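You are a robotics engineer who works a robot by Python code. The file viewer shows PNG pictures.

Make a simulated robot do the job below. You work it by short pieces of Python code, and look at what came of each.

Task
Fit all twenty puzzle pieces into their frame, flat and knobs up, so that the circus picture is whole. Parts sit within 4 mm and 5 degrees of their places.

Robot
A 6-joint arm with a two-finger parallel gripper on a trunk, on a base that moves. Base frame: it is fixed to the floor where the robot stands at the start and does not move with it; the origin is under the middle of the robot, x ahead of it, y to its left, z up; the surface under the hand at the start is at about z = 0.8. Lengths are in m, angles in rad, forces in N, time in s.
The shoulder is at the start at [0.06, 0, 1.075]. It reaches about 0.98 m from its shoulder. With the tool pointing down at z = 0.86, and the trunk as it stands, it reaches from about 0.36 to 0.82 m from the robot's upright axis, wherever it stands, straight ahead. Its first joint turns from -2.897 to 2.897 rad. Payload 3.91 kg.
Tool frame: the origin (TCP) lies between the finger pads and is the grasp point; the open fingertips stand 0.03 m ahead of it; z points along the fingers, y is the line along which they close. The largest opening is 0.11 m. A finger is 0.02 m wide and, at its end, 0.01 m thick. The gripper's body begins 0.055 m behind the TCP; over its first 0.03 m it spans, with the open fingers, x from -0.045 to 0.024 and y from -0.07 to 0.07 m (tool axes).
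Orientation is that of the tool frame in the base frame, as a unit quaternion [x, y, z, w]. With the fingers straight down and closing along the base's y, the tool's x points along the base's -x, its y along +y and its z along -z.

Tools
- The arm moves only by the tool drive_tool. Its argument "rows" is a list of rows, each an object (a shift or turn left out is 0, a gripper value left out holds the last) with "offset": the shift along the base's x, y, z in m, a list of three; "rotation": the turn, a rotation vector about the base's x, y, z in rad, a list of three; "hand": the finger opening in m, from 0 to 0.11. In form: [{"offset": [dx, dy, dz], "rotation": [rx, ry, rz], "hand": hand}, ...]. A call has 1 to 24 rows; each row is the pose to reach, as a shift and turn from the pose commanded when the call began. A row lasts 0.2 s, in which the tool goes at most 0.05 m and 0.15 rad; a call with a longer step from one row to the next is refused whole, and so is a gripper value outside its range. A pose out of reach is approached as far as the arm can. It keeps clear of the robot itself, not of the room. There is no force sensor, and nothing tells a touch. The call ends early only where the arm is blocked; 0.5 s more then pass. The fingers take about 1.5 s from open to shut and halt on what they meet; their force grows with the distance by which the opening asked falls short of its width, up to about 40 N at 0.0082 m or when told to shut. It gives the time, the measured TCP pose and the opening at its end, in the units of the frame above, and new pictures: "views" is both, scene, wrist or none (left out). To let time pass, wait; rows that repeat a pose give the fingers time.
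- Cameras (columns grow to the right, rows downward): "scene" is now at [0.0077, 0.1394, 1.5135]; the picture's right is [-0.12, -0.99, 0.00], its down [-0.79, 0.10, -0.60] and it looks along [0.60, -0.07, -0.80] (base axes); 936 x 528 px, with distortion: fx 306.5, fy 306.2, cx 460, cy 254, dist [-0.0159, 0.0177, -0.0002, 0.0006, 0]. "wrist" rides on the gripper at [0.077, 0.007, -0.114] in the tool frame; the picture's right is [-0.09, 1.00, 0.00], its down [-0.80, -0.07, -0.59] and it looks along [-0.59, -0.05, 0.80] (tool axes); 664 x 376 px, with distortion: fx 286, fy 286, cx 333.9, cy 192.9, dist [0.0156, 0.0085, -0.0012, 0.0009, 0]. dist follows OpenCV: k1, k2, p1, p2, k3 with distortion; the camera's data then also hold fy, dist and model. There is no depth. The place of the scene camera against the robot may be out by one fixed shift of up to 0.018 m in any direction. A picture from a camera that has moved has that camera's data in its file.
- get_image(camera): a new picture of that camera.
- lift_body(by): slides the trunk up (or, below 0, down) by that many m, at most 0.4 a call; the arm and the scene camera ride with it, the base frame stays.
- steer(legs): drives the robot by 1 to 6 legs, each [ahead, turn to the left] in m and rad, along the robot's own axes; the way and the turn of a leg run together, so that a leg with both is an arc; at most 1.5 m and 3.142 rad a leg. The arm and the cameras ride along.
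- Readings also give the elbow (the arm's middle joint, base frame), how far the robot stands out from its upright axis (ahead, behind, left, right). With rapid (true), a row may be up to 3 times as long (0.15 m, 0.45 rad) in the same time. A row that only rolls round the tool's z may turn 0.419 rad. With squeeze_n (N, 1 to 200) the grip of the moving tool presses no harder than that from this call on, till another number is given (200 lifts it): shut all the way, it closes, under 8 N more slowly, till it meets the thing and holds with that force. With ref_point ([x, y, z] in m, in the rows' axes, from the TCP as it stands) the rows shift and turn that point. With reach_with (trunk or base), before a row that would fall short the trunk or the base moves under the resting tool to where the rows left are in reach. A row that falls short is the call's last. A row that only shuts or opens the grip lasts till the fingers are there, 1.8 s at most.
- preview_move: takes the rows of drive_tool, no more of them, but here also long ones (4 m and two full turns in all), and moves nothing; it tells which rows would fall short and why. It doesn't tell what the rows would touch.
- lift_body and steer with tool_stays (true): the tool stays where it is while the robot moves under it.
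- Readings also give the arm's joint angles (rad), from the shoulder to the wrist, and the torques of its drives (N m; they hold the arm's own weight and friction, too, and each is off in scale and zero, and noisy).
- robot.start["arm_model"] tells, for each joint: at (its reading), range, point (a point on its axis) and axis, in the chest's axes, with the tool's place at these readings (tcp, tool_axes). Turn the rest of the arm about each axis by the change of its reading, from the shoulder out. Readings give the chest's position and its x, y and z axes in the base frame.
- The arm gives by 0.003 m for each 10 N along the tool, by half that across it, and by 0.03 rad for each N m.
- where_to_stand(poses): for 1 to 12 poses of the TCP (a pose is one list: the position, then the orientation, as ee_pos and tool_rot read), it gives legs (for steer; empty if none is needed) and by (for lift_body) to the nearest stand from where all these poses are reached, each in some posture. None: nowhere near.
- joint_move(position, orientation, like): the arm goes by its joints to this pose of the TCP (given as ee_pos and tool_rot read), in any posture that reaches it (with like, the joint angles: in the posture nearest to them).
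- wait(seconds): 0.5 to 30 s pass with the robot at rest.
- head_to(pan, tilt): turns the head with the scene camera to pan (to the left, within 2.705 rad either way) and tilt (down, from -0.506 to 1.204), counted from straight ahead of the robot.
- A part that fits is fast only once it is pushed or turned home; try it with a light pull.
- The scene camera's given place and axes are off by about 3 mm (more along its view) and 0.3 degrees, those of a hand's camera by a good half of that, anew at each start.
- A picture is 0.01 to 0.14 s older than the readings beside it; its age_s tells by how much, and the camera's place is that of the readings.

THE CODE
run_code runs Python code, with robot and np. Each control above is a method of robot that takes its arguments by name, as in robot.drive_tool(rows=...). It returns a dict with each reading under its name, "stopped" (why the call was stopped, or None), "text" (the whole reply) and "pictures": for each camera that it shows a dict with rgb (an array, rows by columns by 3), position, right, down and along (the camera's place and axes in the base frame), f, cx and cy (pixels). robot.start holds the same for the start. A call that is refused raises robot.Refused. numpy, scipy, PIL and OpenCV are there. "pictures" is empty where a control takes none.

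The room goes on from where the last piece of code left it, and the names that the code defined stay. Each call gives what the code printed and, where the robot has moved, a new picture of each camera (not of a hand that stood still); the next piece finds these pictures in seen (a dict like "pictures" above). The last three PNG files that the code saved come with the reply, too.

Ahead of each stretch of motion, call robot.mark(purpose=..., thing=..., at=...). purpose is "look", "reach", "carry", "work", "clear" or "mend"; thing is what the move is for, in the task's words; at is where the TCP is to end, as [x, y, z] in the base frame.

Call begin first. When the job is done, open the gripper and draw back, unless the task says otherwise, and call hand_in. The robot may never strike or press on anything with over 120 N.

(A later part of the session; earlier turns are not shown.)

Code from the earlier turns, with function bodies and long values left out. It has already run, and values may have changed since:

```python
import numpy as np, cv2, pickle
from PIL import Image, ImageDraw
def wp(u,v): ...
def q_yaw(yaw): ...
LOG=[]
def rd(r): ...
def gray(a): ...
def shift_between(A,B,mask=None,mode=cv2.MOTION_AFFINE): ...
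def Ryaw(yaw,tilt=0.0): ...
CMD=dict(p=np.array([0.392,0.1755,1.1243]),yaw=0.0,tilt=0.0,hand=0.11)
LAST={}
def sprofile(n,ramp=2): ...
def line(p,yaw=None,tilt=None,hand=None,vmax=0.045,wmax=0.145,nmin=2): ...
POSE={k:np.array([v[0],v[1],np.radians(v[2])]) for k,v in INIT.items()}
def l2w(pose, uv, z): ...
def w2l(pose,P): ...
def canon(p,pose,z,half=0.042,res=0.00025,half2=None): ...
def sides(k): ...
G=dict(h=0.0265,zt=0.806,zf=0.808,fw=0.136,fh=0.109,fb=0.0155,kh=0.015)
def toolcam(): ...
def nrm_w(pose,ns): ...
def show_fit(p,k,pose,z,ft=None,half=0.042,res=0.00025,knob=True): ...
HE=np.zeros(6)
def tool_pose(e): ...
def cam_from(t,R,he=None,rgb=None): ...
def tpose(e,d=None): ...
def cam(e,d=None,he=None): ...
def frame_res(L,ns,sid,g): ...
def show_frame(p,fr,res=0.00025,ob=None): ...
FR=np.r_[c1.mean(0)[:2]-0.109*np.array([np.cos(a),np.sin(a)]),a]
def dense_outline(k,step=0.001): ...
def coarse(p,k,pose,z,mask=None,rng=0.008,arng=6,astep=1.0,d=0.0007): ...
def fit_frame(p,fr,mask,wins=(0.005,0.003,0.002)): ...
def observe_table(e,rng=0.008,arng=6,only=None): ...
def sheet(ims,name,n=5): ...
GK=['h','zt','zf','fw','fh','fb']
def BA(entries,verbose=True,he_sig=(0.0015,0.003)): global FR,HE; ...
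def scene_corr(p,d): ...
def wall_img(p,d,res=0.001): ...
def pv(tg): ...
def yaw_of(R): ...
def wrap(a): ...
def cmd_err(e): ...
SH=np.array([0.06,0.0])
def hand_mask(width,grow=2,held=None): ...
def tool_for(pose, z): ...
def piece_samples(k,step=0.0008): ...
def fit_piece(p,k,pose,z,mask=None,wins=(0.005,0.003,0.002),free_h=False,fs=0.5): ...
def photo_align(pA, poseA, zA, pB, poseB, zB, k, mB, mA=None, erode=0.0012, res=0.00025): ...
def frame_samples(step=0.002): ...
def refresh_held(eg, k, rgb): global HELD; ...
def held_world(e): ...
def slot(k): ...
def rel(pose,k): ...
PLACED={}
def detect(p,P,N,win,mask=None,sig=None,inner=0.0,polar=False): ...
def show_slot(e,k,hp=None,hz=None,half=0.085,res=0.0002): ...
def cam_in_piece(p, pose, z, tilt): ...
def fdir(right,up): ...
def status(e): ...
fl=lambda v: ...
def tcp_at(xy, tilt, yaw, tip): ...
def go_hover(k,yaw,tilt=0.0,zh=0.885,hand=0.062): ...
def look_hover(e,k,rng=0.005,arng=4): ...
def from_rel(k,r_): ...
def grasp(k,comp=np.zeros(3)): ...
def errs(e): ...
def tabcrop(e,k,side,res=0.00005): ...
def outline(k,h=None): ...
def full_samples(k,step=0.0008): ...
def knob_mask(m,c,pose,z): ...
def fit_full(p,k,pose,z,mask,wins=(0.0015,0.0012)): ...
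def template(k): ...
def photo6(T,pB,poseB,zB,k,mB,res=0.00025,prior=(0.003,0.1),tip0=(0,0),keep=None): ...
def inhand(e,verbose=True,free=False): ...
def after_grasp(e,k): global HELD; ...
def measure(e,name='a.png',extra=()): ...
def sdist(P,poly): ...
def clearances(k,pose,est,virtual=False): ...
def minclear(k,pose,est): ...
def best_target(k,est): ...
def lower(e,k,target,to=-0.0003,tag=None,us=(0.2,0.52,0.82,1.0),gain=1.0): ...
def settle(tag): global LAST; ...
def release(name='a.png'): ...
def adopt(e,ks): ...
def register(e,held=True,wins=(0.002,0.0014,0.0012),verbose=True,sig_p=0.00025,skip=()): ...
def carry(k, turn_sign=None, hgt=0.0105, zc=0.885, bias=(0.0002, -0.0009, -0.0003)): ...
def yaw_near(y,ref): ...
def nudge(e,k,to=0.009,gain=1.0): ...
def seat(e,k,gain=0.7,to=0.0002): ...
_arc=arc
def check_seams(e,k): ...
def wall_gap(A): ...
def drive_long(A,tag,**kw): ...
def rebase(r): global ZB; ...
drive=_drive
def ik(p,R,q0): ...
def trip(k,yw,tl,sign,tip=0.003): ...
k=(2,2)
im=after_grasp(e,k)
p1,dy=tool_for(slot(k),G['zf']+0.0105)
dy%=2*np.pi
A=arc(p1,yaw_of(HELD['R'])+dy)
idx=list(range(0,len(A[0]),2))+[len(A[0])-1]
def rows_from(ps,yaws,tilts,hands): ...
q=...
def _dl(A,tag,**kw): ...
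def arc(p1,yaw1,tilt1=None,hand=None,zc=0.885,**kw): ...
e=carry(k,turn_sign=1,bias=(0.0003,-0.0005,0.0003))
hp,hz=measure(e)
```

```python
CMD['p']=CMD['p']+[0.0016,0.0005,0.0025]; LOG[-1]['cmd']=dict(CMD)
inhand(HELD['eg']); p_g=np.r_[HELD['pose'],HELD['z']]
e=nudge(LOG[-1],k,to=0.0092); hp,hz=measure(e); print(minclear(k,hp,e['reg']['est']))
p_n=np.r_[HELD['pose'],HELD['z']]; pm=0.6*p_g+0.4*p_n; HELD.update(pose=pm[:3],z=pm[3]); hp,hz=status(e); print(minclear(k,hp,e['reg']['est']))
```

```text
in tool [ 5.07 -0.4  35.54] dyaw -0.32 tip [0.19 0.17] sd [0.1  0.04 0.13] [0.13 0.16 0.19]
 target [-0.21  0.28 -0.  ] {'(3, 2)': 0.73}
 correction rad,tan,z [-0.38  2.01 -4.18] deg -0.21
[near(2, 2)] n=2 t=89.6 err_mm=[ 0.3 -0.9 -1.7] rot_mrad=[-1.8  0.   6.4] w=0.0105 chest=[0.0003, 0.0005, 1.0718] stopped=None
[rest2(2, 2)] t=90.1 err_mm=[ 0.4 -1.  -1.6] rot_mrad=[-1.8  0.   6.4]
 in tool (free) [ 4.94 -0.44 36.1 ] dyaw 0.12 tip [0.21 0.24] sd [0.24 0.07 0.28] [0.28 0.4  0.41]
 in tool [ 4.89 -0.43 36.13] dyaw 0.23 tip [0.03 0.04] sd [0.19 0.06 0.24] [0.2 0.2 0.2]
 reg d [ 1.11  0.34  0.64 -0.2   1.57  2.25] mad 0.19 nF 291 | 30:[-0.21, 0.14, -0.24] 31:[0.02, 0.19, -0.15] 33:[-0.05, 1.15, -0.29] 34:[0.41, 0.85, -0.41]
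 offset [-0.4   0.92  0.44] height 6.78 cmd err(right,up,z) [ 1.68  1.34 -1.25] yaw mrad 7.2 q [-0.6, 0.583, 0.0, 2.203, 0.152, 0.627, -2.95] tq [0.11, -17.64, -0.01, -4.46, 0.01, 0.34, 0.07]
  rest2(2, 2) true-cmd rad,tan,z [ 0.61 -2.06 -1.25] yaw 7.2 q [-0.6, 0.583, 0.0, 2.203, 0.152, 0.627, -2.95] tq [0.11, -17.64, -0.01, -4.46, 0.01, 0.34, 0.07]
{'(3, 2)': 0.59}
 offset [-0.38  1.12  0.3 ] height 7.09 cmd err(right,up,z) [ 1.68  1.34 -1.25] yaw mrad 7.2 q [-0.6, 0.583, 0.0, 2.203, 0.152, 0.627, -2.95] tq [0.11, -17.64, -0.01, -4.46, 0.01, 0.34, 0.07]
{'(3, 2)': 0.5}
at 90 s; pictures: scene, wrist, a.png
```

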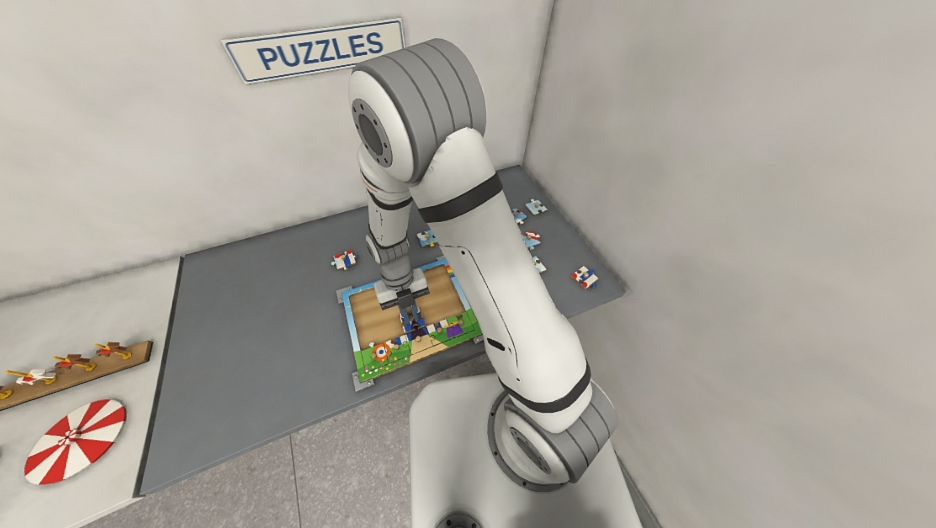

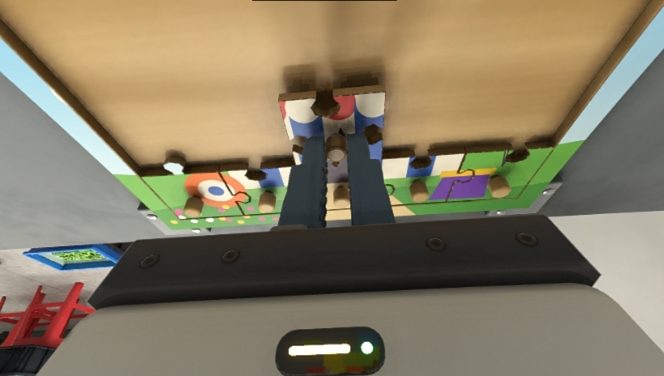

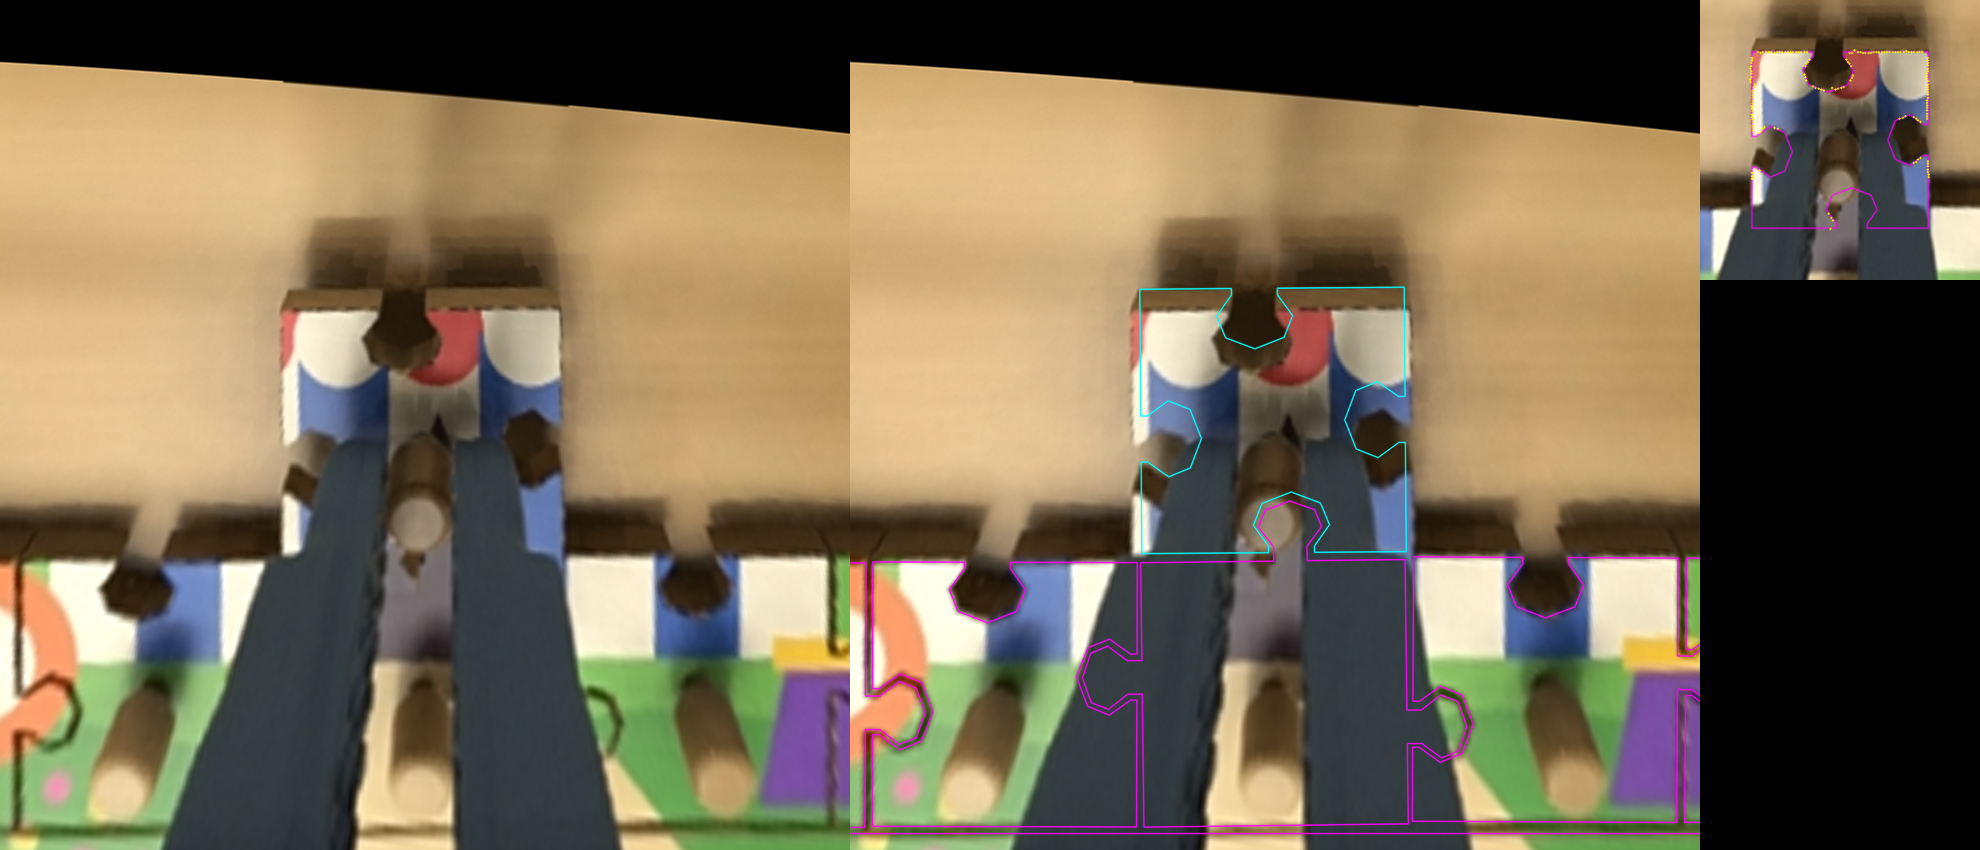

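```python
def seat(e,k,gain=0.8,to=0.0005,ff=-0.0002):
    est=e['reg']['est']; tg=best_target(k,est); print(' target',np.round(rel(tg,k),2),minclear(k,tg,est))
    rad=(tg[:2]-SH)/np.linalg.norm(tg[:2]-SH); tg=tg+np.r_[rad*ff/gain,0]
    e=lower(e,k,tg,to=to,us=(0.1,0.28,0.56,0.84,1.0),gain=gain)
    x=inhand(e,free=True); register(e); hp,hz=status(e); errs(e)
    tip=np.degrees(np.linalg.norm(x[4:])); h2=hz-G['zf']+(x[3]-HELD['z'])*0.5
    print(' seated height',round(h2*1e3,2),'tip',round(tip,2))
    Image.fromarray(show_slot(e,k,hp)).save('a.png')
    return e,(h2<0.0022 and tip<2.2)
e,ok=seat(LOG[-1],k,gain=0.9,ff=-0.0001); print(ok)
```

```text
target [-0.21  0.28 -0.  ] {'(3, 2)': 0.73}
 correction rad,tan,z [-0.87  0.13 -6.59] deg -0.28
[down(2, 2)] n=5 t=91.3 err_mm=[ 1.  -1.3  0.1] rot_mrad=[-0.9 -2.1  0.9] w=0.0105 chest=[0.0003, 0.0004, 1.0718] stopped=None
 in tool (free) [ 4.79 -0.4  35.87] dyaw 0.47 tip [ 0.19 -1.78] sd [0.23 0.07 0.27] [0.28 0.43 0.35]
 reg d [0.79 0.17 0.27 0.47 2.2  2.93] mad 0.2 nF 249 | 30:[-0.19, 0.35, -0.24] 31:[0.05, 0.24, -0.21] 33:[-0.06, 0.96, 0.2] 34:[0.43, 1.1, -0.4]
 offset [-0.28 -0.2  -0.17] height 1.31 cmd err(right,up,z) [ 1.62  0.87 -0.45] yaw mrad 3.8 q [-0.6, 0.597, 0.0, 2.206, 0.161, 0.611, -2.95] tq [-0.12, -16.73, 0.29, -4.11, 0.14, 0.2, 0.0]
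  down(2, 2) true-cmd rad,tan,z [ 0.2  -1.83 -0.45] yaw 3.8 q [-0.6, 0.597, 0.0, 2.206, 0.161, 0.611, -2.95] tq [-0.12, -16.73, 0.29, -4.11, 0.14, 0.2, 0.0]
 seated height 1.29 tip 1.79
True
at 91 s; pictures: scene, wrist, a.png
```

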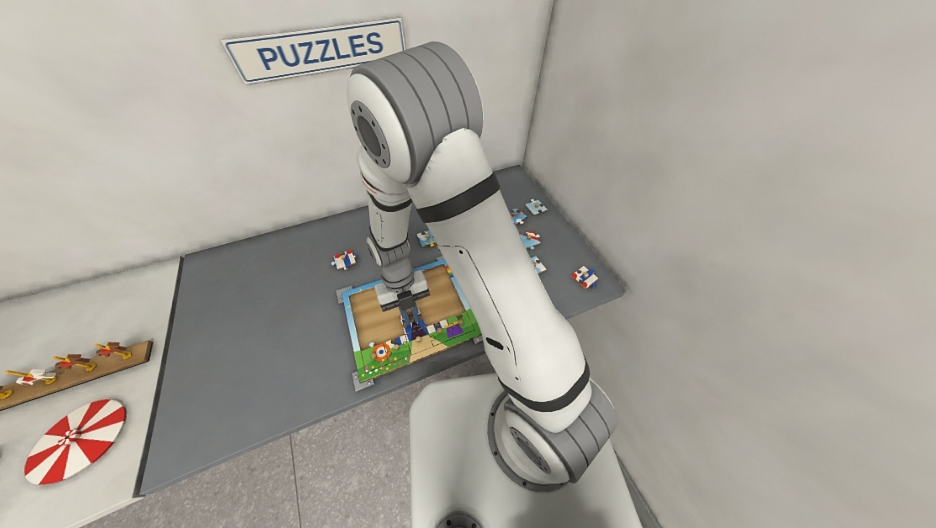

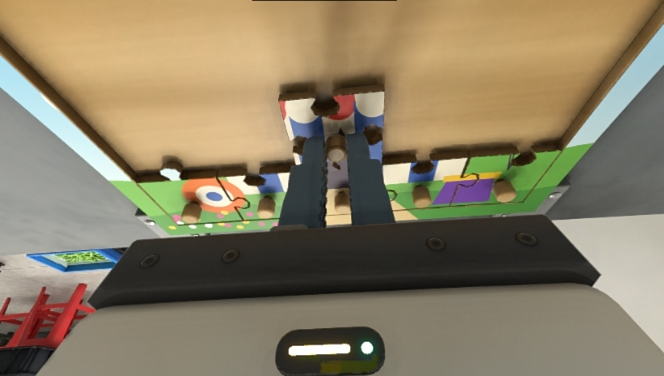

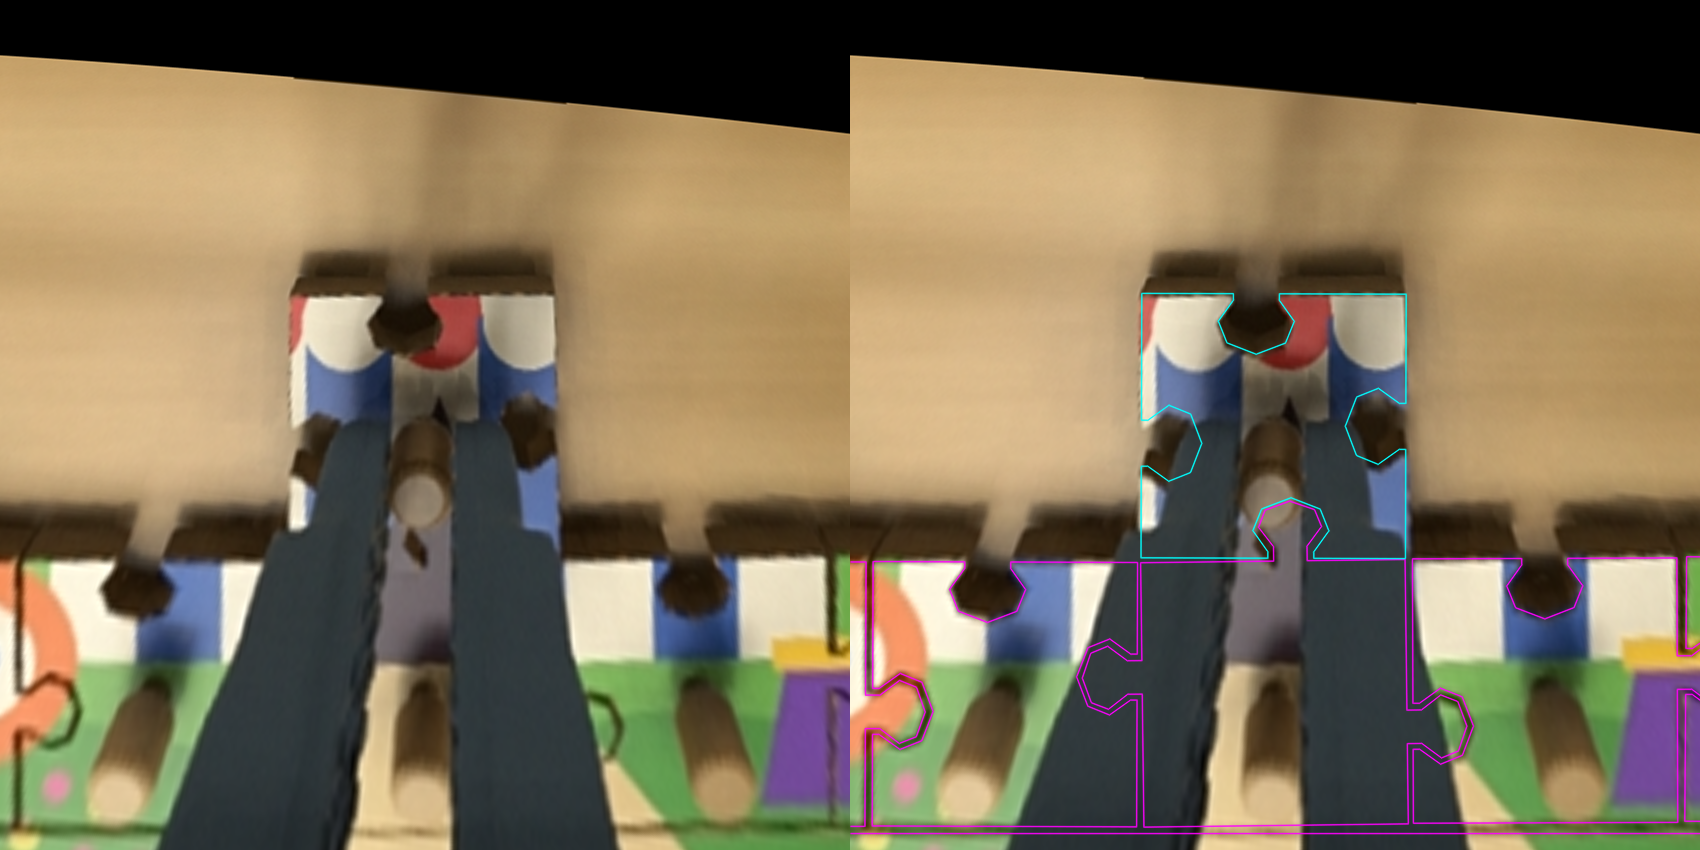

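```python
e,x=release(); assert abs(x[3]-G['zf'])<0.0015
k=(2,1); e=go_hover(k,POSE[k][2]+np.pi/2); sheet(look_hover(e,k,rng=0.006,arng=5),'b.png'); check_seams(e,k)
```

```text
[open(2, 2)] n=1 t=92.1 err_mm=[ 1.1 -1.2 -0.1] rot_mrad=[-0.9 -2.1  0.9] w=0.024 chest=[0.0003, 0.0005, 1.0718] stopped=None
 reg d [0.79 0.23 0.19 0.69 1.9  2.81] mad 0.2 nF 248 | 30:[-0.23, 0.3, -0.28] 31:[0.03, 0.23, -0.19] 33:[-0.11, 1.03, 0.1] 34:[0.43, 1.06, -0.4]
 released: offset [-0.29 -0.66  0.49] free fit [-0.28 -0.63  0.54] height -0.05 tip [ 0.03 -0.36]
  open(2, 2) true-cmd rad,tan,z [ 0.36 -1.79 -0.75] yaw 3.5 q [-0.6, 0.597, 0.0, 2.206, 0.161, 0.609, -2.95] tq [-0.21, -17.12, -0.01, -4.44, 0.02, 0.36, 0.07]
[hover(2, 1)] n=14 t=95.3 err_mm=[-1.9 -2.   0.1] rot_mrad=[ 0.7  4.4 -6. ] w=0.062 chest=[0.0003, 0.0003, 1.0718] stopped=None
  hover(2, 1) (2, 1) [563.8 409.3] 19.2 mad 0.08 [42, 42, 42, 44] sc 81 ppm 1.46
 seams (model, seen) [(0.0, 0.0), (-3.5, -3.5), (-3.5, -3.5), (0.0, 0.0)]
at 95 s; pictures: scene, wrist, a.png, b.png
```

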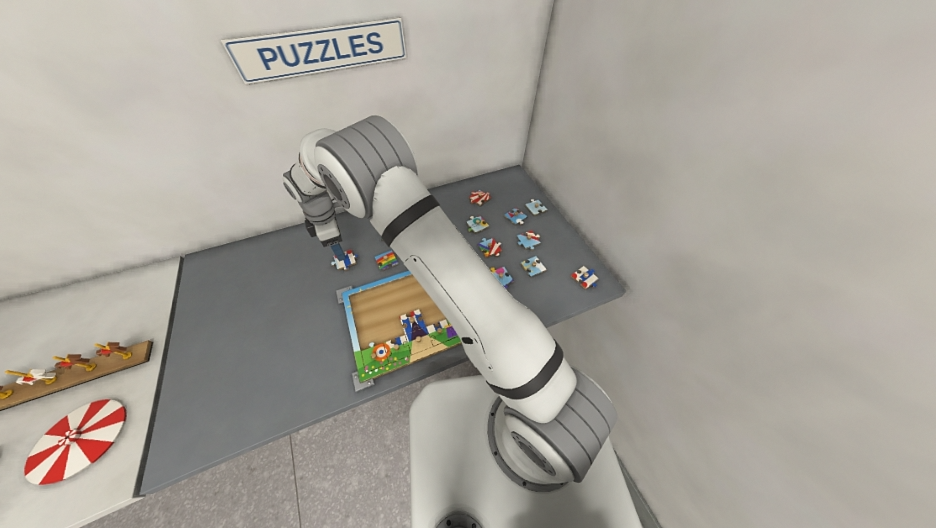

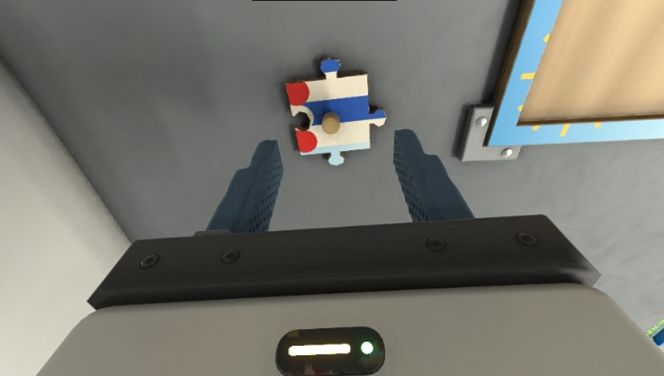

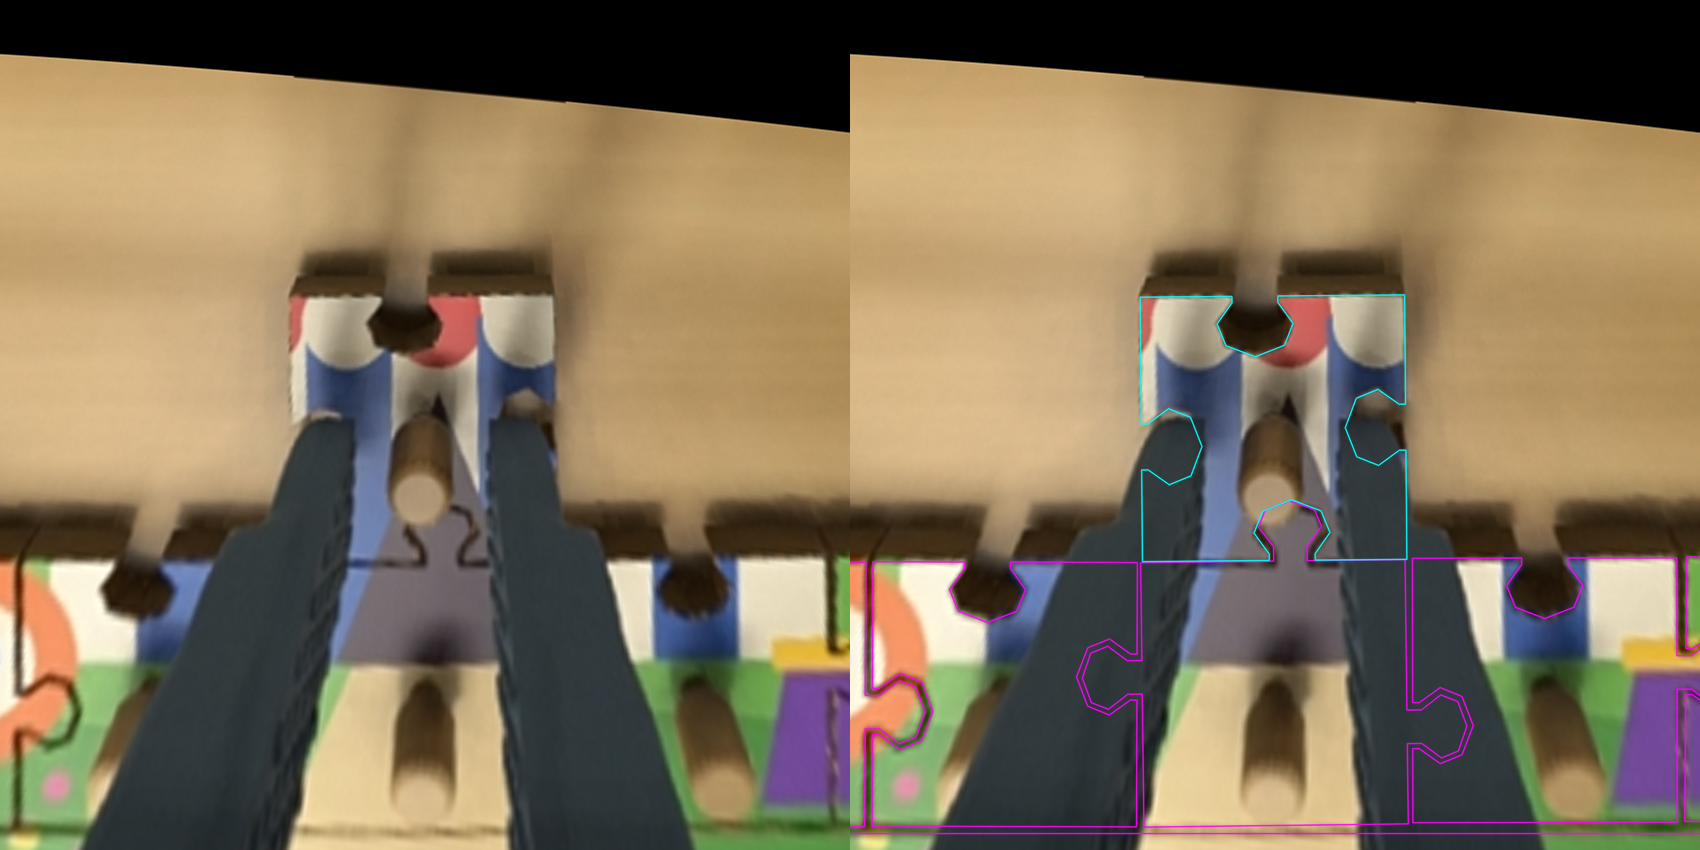

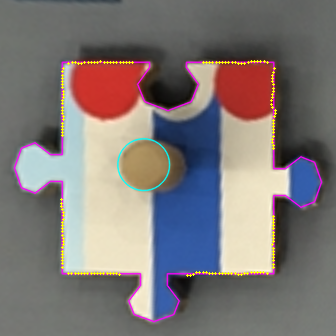

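```python
PLACED[(3,2)]=from_rel((3,2),[-0.05,-0.35,0.3])
e=LOG[-1]; ft=fit_frame(cam(e),FR,hand_mask(e['r']['width']),wins=(0.004,0.002,0.0015)); e['obs'][('F',)]=ft; print(np.round(w2l(FR,ft['pose'][:2])*1e3,2),np.degrees(ft['pose'][2]-FR[2]),ft['cnt'])
import copy
for e_ in LOG:
    if e_['tag'].startswith('rest') and 'reg' in e_:
        o=e_['reg']['obs'][0]; e_['obs']={('F',):dict(uv=o[5][::2],ns=o[2][::2],sid=o[3][::2],ppm=o[4][::2],pose=FR)}
RELS={kk:rel(v,kk) for kk,v in PLACED.items()}; G0=dict(G); FR0=FR.copy(); HE0=HE.copy(); POSE0={kk:v.copy() for kk,v in POSE.items()}
BA(LOG)
print('frame moved',np.round(w2l(FR0,FR[:2])*1e3,2),np.degrees(FR[2]-FR0[2]),'gaps',(2*G['fw']-10*G['h'])/6,(2*G['fh']-8*G['h'])/5,{kk:round((G[kk]-G0[kk])*1e3,2) for kk in GK})
```

```text
[-0.98 -1.21] -0.44435080152899703 [33, 0, 0, 44, 41, 0, 0, 57]
cost 1492 HE [-1.21 -1.25 -0.39  0.14 -3.12 -1.57] +- [0.14 0.13 0.89 0.35 0.42 0.48]
{'h': (np.float64(26.42), np.float64(0.02)), 'zt': (np.float64(808.15), np.float64(0.89)), 'zf': (np.float64(812.08), np.float64(0.89)), 'fw': (np.float64(135.86), np.float64(0.07)), 'fh': (np.float64(108.38), np.float64(0.08)), 'fb': (np.float64(15.15), np.float64(0.02))}
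FR [369.22 225.48] 15.448 [0.12 0.11 0.47]
   hover(3, 4) [ 0.02 -0.49 -0.16 -0.91 -1.82 -0.98]
   hover(3, 4)b [ 0.63 -0.29 -0.54 -1.07  0.37  0.83]
   rest(3, 4) [ 0.25 -0.06  0.2  -0.03 -0.07  0.92]
   rest3(3, 4) [ 0.45 -0.33 -0.1  -0.66  0.11  0.28]
   hover(2, 2) [ 0.16 -0.02  0.62 -0.08 -0.15  0.25]
   rest(2, 2) [ 0.11 -0.1  -0.33 -0.24  0.6   0.65]
   rest2(2, 2) [0.21 0.62 0.5  0.44 0.15 0.97]
   hover(2, 1) [ 0.04 -0.12  0.45  0.2  -0.19  1.72]
frame moved [-0.31 -0.44] 0.009248731718855081 gaps 0.001259896671297232 0.0010850105259788856 {'h': np.float64(-0.03), 'zt': np.float64(0.9), 'zf': np.float64(0.76), 'fw': np.float64(0.07), 'fh': np.float64(-0.38), 'fb': np.float64(-0.02)}
at 95 s; pictures: none, as the robot has not moved
```

```python
for kk in PLACED: PLACED[kk]=from_rel(kk,RELS[kk]+[0.1*(2-kk[1])/2,0.1,0])
TIP=0.0033
e=LOG[-1]; k=(2,1); ims=look_hover(e,k,rng=0.003,arng=2); adopt(e,[k])
def pick_and_carry(k,**kw):
    e=grasp(k); im=after_grasp(e,k); errs(e)
    assert 0.009<e['r']['width']<0.013
    e=carry(k,**kw); hp,hz=measure(e); print(' clearance',minclear(k,hp,e['reg']['est'])); return e
e=pick_and_carry(k,bias=(0.0,-0.0008,0.0),hgt=0.011)
```

```text
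hover(2, 1) (2, 1) [563.5 409.4] 19.4 mad 0.08 [42, 42, 42, 44] sc 81 ppm 1.45
[grasp(2, 1)] n=6 t=98.0 err_mm=[-1.7  0.3  0.2] rot_mrad=[-1.2 -1.6  4. ] w=0.0107 chest=[0.0003, 0.0005, 1.0718] stopped=None
 in tool (free) [ 0.35 -0.16 33.49] dyaw 0.0 tip [-0.   -0.22] sd [0.05 0.14 0.28] [0.18 0.33 0.41]
 in tool [ 0.35 -0.16 33.5 ] dyaw -0.01 tip [-0.01 -0.08] sd [0.05 0.1  0.22] [0.11 0.19 0.2 ]
 grasp: width 0.0107 moved [-1.71  0.22] 0.4 z-zt 0.32
  grasp(2, 1) true-cmd rad,tan,z [-1.18  1.66  0.02] yaw 3.9 q [-0.684, 0.965, 0.0, 1.347, -0.002, 0.833, -1.203] tq [0.33, -25.0, 0.27, -8.49, 0.03, 0.06, 0.05]
[over(2, 1)] n=13 t=101.0 err_mm=[-0.2 -0.5 -2.3] rot_mrad=[-5.1  6.5  1.2] w=0.0107 chest=[0.0003, 0.0005, 1.0718] stopped=None
[rest(2, 1)] t=101.5 err_mm=[-0.2 -0.5 -2.3] rot_mrad=[-5.1  6.5  1.2]
 in tool (free) [ 0.24 -0.17 33.79] dyaw 0.18 tip [-0.33 -0.29] sd [0.05 0.14 0.28] [0.18 0.33 0.41]
 in tool [ 0.31 -0.18 33.65] dyaw 0.06 tip [-0.07 -0.08] sd [0.04 0.1  0.22] [0.11 0.19 0.2 ]
 reg d [ 0.74 -0.28  0.29 -0.6   1.96  1.13] mad 0.11 nF 251 | 30:[-0.23, 0.45, -0.29] 31:[-0.02, 0.27, -0.42] 32:[0.09, -0.39, 0.03] 22:[-0.28, -0.63, 0.23]
 offset [ 0.07 -1.12  0.22] height 9.12 cmd err(right,up,z) [ 0.8  -0.43 -1.73] yaw mrad 2.7 q [-0.791, 0.52, 0.0, 2.307, 0.005, 0.321, -1.031] tq [-0.27, -16.44, 0.48, -4.5, -0.04, 0.06, 0.03]
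  rest(2, 1) true-cmd rad,tan,z [-0.77 -0.48 -1.73] yaw 2.7 q [-0.791, 0.52, 0.0, 2.307, 0.005, 0.321, -1.031] tq [-0.27, -16.44, 0.48, -4.5, -0.04, 0.06, 0.03]
 clearance {'(2, 2)': 0.74, '(3, 1)': -0.4}
at 101 s; pictures: scene, wrist, a.png
```

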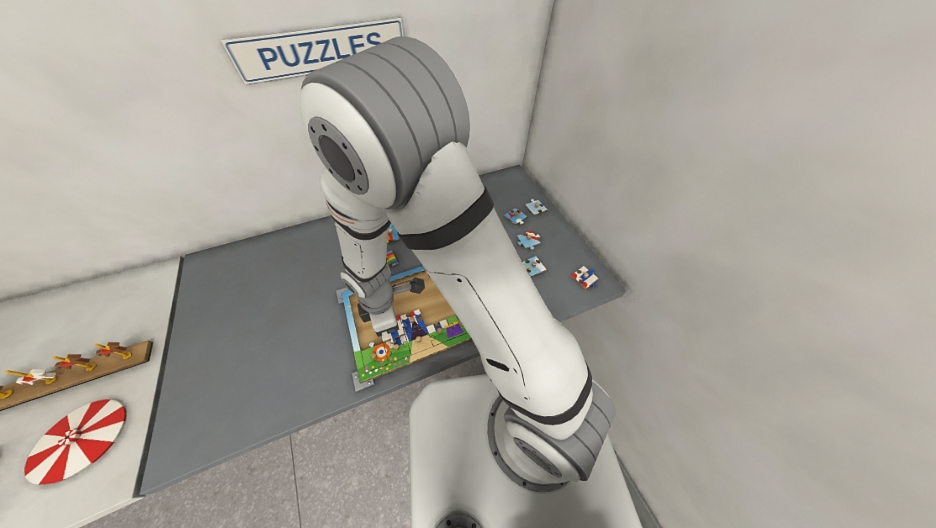

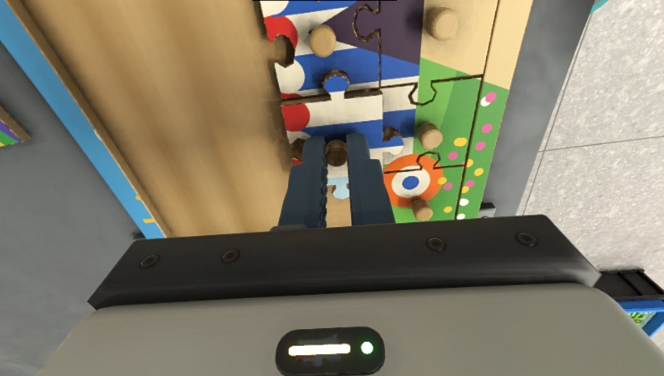

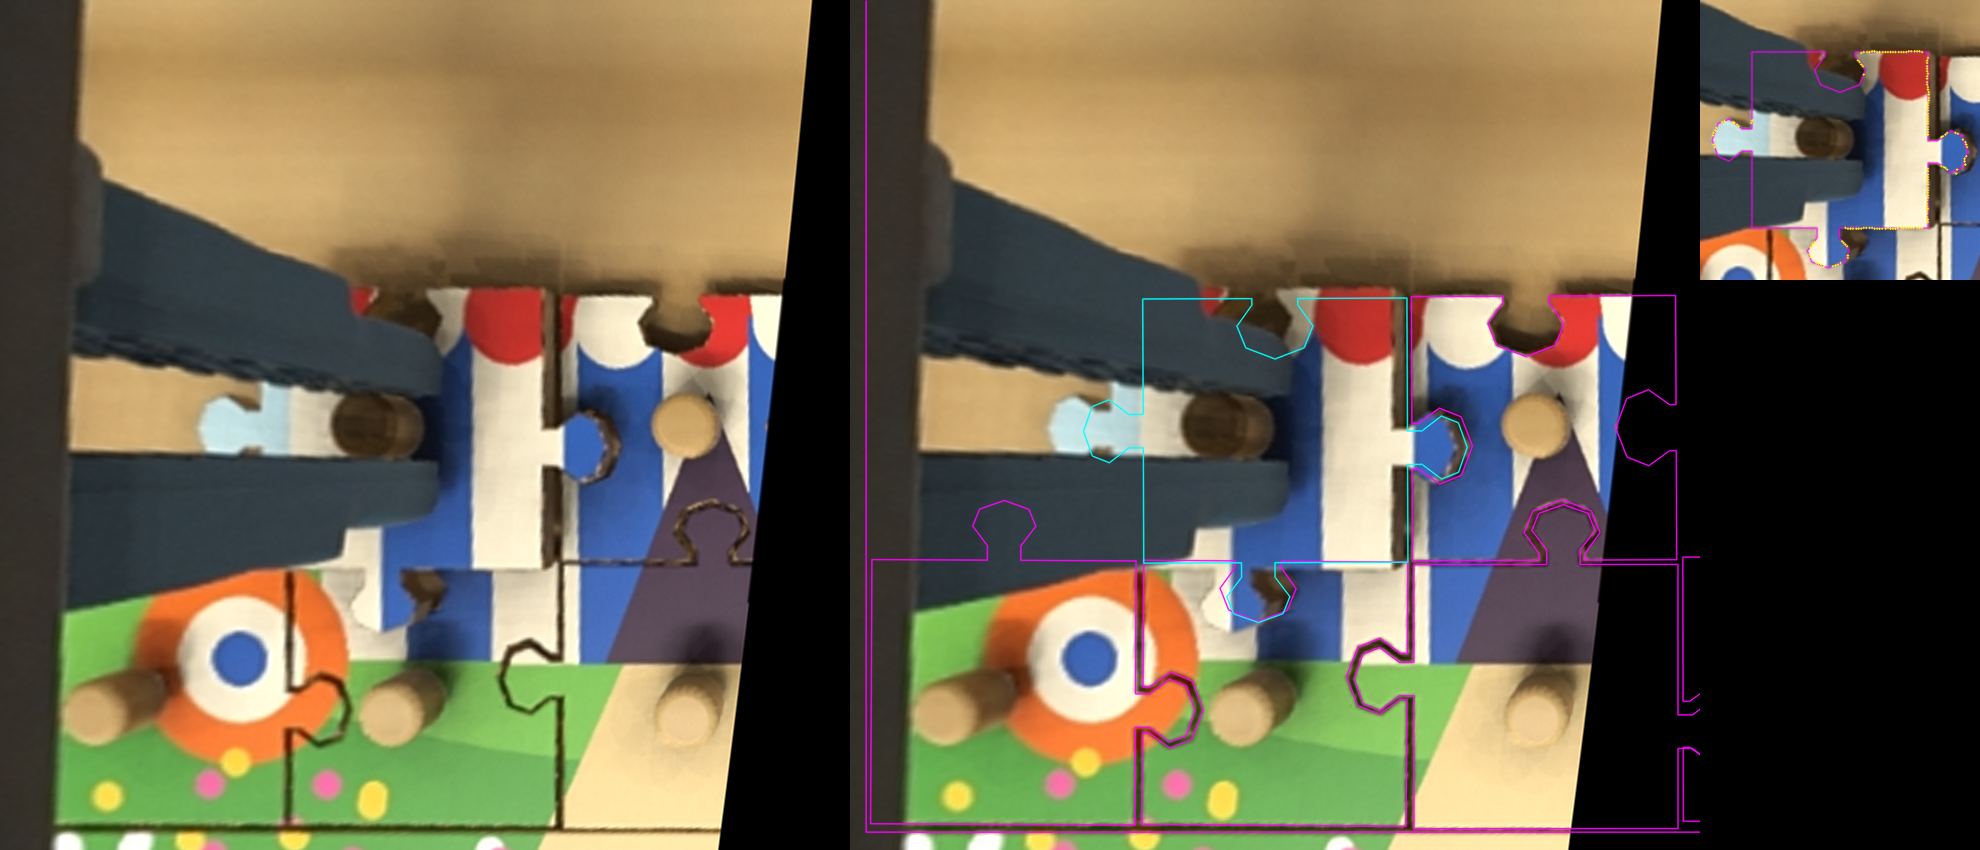

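```python
def off_target(e,k):
    est=e['reg']['est']; tg=best_target(k,est); hp,hz,_=held_world(e); d=np.linalg.norm(hp[:2]-tg[:2])*1e3; a=abs(wrap(hp[2]-tg[2]))*30
    cl=min(minclear(k,hp,est).values()); clt=min(minclear(k,tg,est).values()); return d,a,cl,clt
def place(k,maxn=2):
    for i in range(maxn+1):
        e=LOG[-1]; d,a,cl,clt=off_target(e,k); print(f' off {d:.2f} mm, turn {a:.2f} mm, clearance {cl:.2f} (best {clt:.2f})')
        if (d<0.7 and a<0.5 and cl>min(0.3,clt-0.35)): break
        if i==maxn: print('not aligned'); return False
        e=nudge(e,k,to=0.0095,gain=0.9); measure(e)
    e,ok=seat(LOG[-1],k); return ok
ok=place(k); print(ok)
```

```text
off 1.14 mm, turn 0.33 mm, clearance -0.40 (best 0.62)
 target [-0.05  0.02 -0.41] {'(2, 2)': 0.64, '(3, 1)': 0.62}
 correction rad,tan,z [ 0.94 -0.42  0.  ] deg -0.57
[near(2, 1)] n=2 t=101.9 err_mm=[-1.2 -0.9 -2.2] rot_mrad=[ 4.7 -3.7  2.7] w=0.0107 chest=[0.0003, 0.0004, 1.0718] stopped=None
[rest2(2, 1)] t=102.4 err_mm=[-1.3 -0.8 -2.2] rot_mrad=[ 3.1 -2.5  2.7]
 in tool (free) [ 0.26 -0.17 33.74] dyaw 0.12 tip [-0.34 -0.24] sd [0.05 0.14 0.28] [0.18 0.33 0.41]
 in tool [ 0.31 -0.18 33.65] dyaw -0.0 tip [-0.07 -0.08] sd [0.04 0.1  0.22] [0.11 0.19 0.2 ]
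 reg d [ 1.5  -0.48  0.51 -0.69  1.02  1.33] mad 0.11 nF 253 | 30:[-0.27, 0.43, -0.28] 31:[-0.03, 0.28, -0.44] 32:[0.08, -0.37, 0.03] 22:[-0.23, -0.59, 0.34]
 offset [ 0.41 -0.01 -0.28] height 8.95 cmd err(right,up,z) [ 1.42 -0.71 -1.89] yaw mrad 4.0 q [-0.789, 0.518, 0.0, 2.314, 0.002, 0.305, -1.019] tq [-0.13, -15.89, 0.08, -4.77, 0.04, 0.07, 0.04]
  rest2(2, 1) true-cmd rad,tan,z [-1.32 -0.88 -1.89] yaw 4.0 q [-0.789, 0.518, 0.0, 2.314, 0.002, 0.305, -1.019] tq [-0.13, -15.89, 0.08, -4.77, 0.04, 0.07, 0.04]
 off 0.45 mm, turn 0.07 mm, clearance 0.33 (best 0.62)
 target [-0.03  0.02 -0.42] {'(2, 2)': 0.65, '(3, 1)': 0.62}
 correction rad,tan,z [ 0.    0.3  -8.45] deg -0.11
[down(2, 1)] n=5 t=103.7 err_mm=[ 0.2 -1.2 -2.2] rot_mrad=[ 3.1 -2.5  4.7] w=0.0107 chest=[0.0003, 0.0005, 1.0718] stopped=None
 in tool (free) [ 0.74 -0.19 33.6 ] dyaw -0.33 tip [0.06 2.96] sd [0.05 0.14 0.28] [0.18 0.29 0.37]
 reg d [ 0.27  0.05  1.05 -0.59  1.32  0.67] mad 0.11 nF 236 | 30:[-0.23, 0.42, -0.24] 31:[-0.05, 0.27, -0.38] 32:[0.05, -0.42, 0.01] 22:[0.21, -0.31, 0.21]
 offset [-0.41  0.27 -0.27] height 1.41 cmd err(right,up,z) [ 0.85 -0.32 -0.99] yaw mrad 6.2 q [-0.791, 0.539, 0.0, 2.311, 0.002, 0.286, -1.019] tq [0.03, -15.81, 0.25, -4.87, 0.07, -0.06, 0.02]
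  down(2, 1) true-cmd rad,tan,z [-0.71 -0.58 -0.99] yaw 6.2 q [-0.791, 0.539, 0.0, 2.311, 0.002, 0.286, -1.019] tq [0.03, -15.81, 0.25, -4.87, 0.07, -0.06, 0.02]
 seated height 1.43 tip 2.96
False
at 104 s; pictures: scene, wrist, a.png
```

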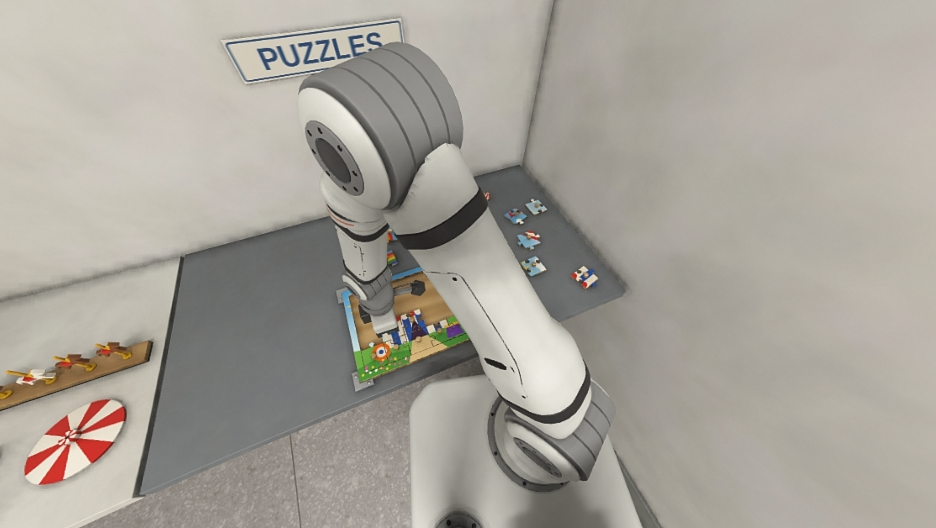

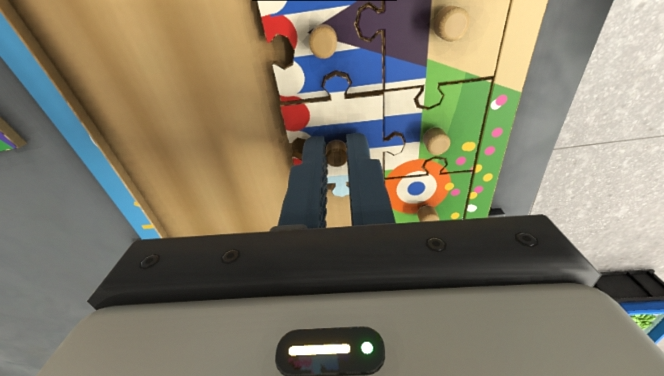

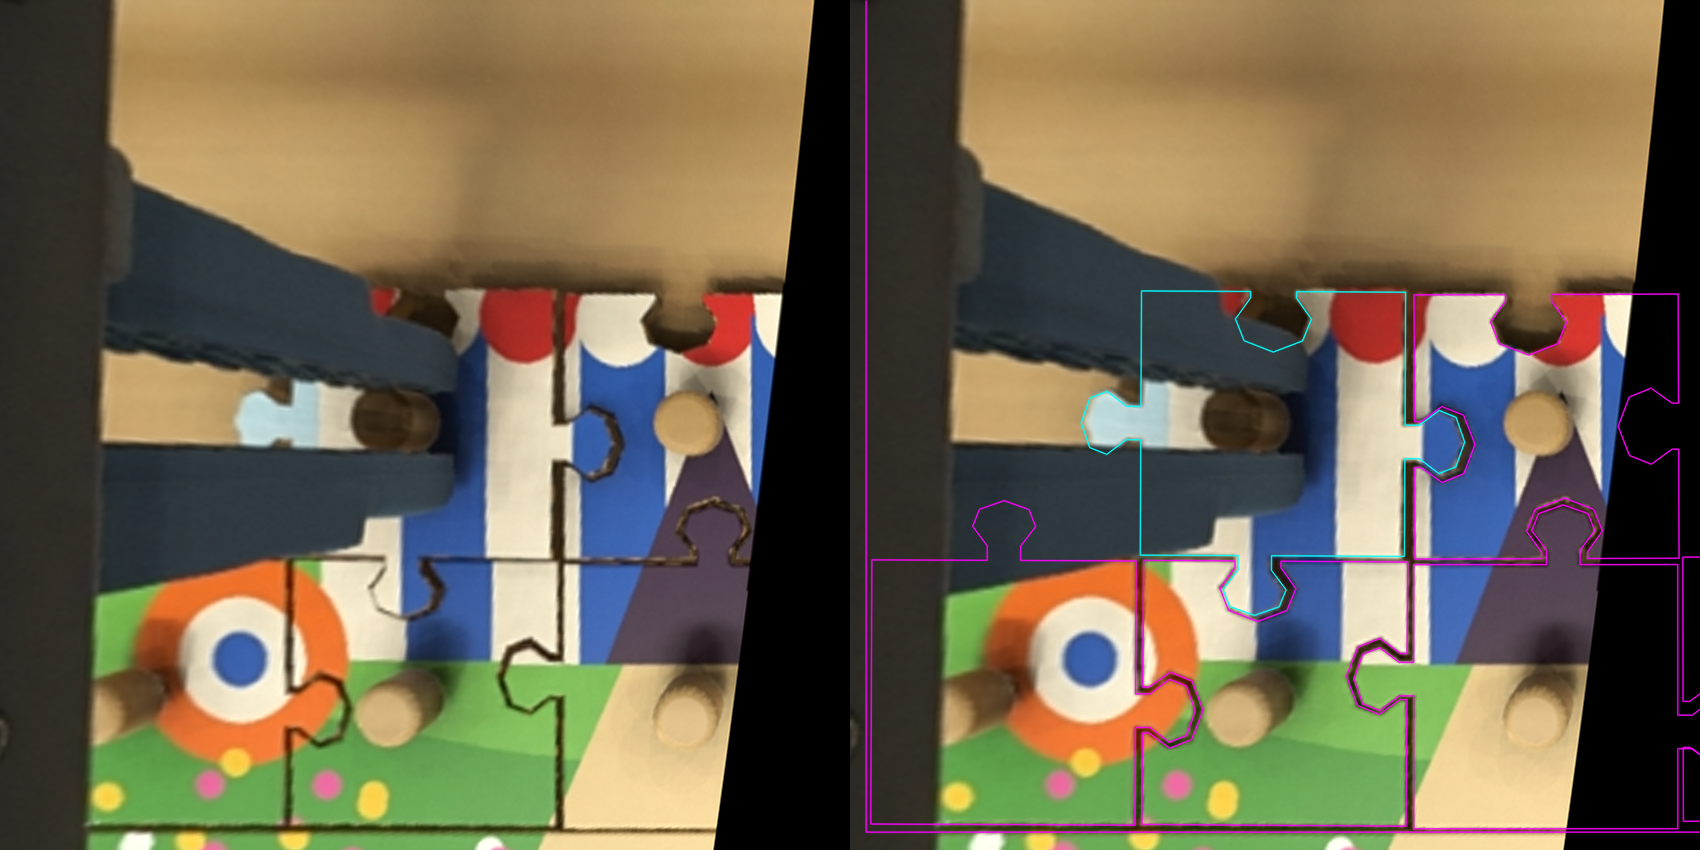

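```python
def seat(e,k,gain=0.8,to=0.0005,ff=-0.0001):
    est=e['reg']['est']; tg=best_target(k,est); print(' target',np.round(rel(tg,k),2),minclear(k,tg,est))
    rad=(tg[:2]-SH)/np.linalg.norm(tg[:2]-SH); tg=tg+np.r_[rad*ff/gain,0]
    PLACED.update({kk:est[kk] for kk in e['reg']['ks']})
    e=lower(e,k,tg,to=to,us=(0.08,0.24,0.52,0.82,1.0),gain=gain)
    x=inhand(e,free=True); register(e,sig_p=0.0004); hp,hz=status(e); errs(e)
    tip=np.degrees(np.linalg.norm(x[4:])); h2=hz-G['zf']+(x[3]-HELD['z'])*0.5
    print(' seated height',round(h2*1e3,2),'tip',round(tip,2))
    PLACED.update({kk:e['reg']['est'][kk] for kk in e['reg']['ks']})
    Image.fromarray(show_slot(e,k,hp)).save('a.png')
    return e,(h2<0.0026 and h2+0.03*np.radians(tip)<0.0042)
PLACED.update({kk:LOG[-1]['reg']['est'][kk] for kk in LOG[-1]['reg']['ks']})
e,x=release(); assert abs(x[3]-G['zf'])<0.0015
k=(2,3); e=go_hover(k,np.radians(17)); sheet(look_hover(e,k),'b.png'); check_seams(e,k); print(LAST['stands out'],LAST['ee_pos'])
```

```text
[open(2, 1)] n=1 t=104.5 err_mm=[ 0.3 -1.  -2.3] rot_mrad=[-2.5 -3.1 -2.5] w=0.0238 chest=[0.0003, 0.0005, 1.0718] stopped=None
 reg d [ 0.44  0.17  0.54 -0.72  2.21  1.14] mad 0.12 nF 233 | 30:[-0.2, 0.41, -0.28] 31:[-0.1, 0.23, -0.38] 32:[0.08, -0.53, -0.09] 22:[0.22, -0.44, 0.06]
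 released: offset [ 0.04  0.42 -0.68] free fit [ 0.04  0.42 -0.7 ] height -0.01 tip [-0.07 -0.06]
  open(2, 1) true-cmd rad,tan,z [-0.39 -0.5  -1.7 ] yaw -1.3 q [-0.791, 0.541, 0.0, 2.307, -0.007, 0.293, -1.004] tq [-0.16, -16.7, 0.01, -4.1, -0.08, 0.05, 0.11]
 wall gaps mm 375 19
[hover(2, 3)] n=17 t=108.4 err_mm=[ 0.4 -2.1 -1.9] rot_mrad=[ 1.7  2.3 -1.6] w=0.0617 chest=[0.0003, 0.0003, 1.0718] stopped=None
  hover(2, 3) (1, 4) [449.6 -28.3] -161.4 mad 0.09 [32, 63, 14, 20] sc 75 ppm 1.33
  hover(2, 3) (2, 3) [ 420.3 -262.1] 119.6 mad 0.13 [38, 42, 44, 44] sc 78 ppm 1.44
 seams (model, seen) [(-3.5, -3.5), (0.0, 0.0), (0.0, 0.0), (0.0, 0.0)]
[0.48, 0.26, 0.263, 0.324] [0.42, -0.2639, 0.884]
at 108 s; pictures: scene, wrist, a.png, b.png
```

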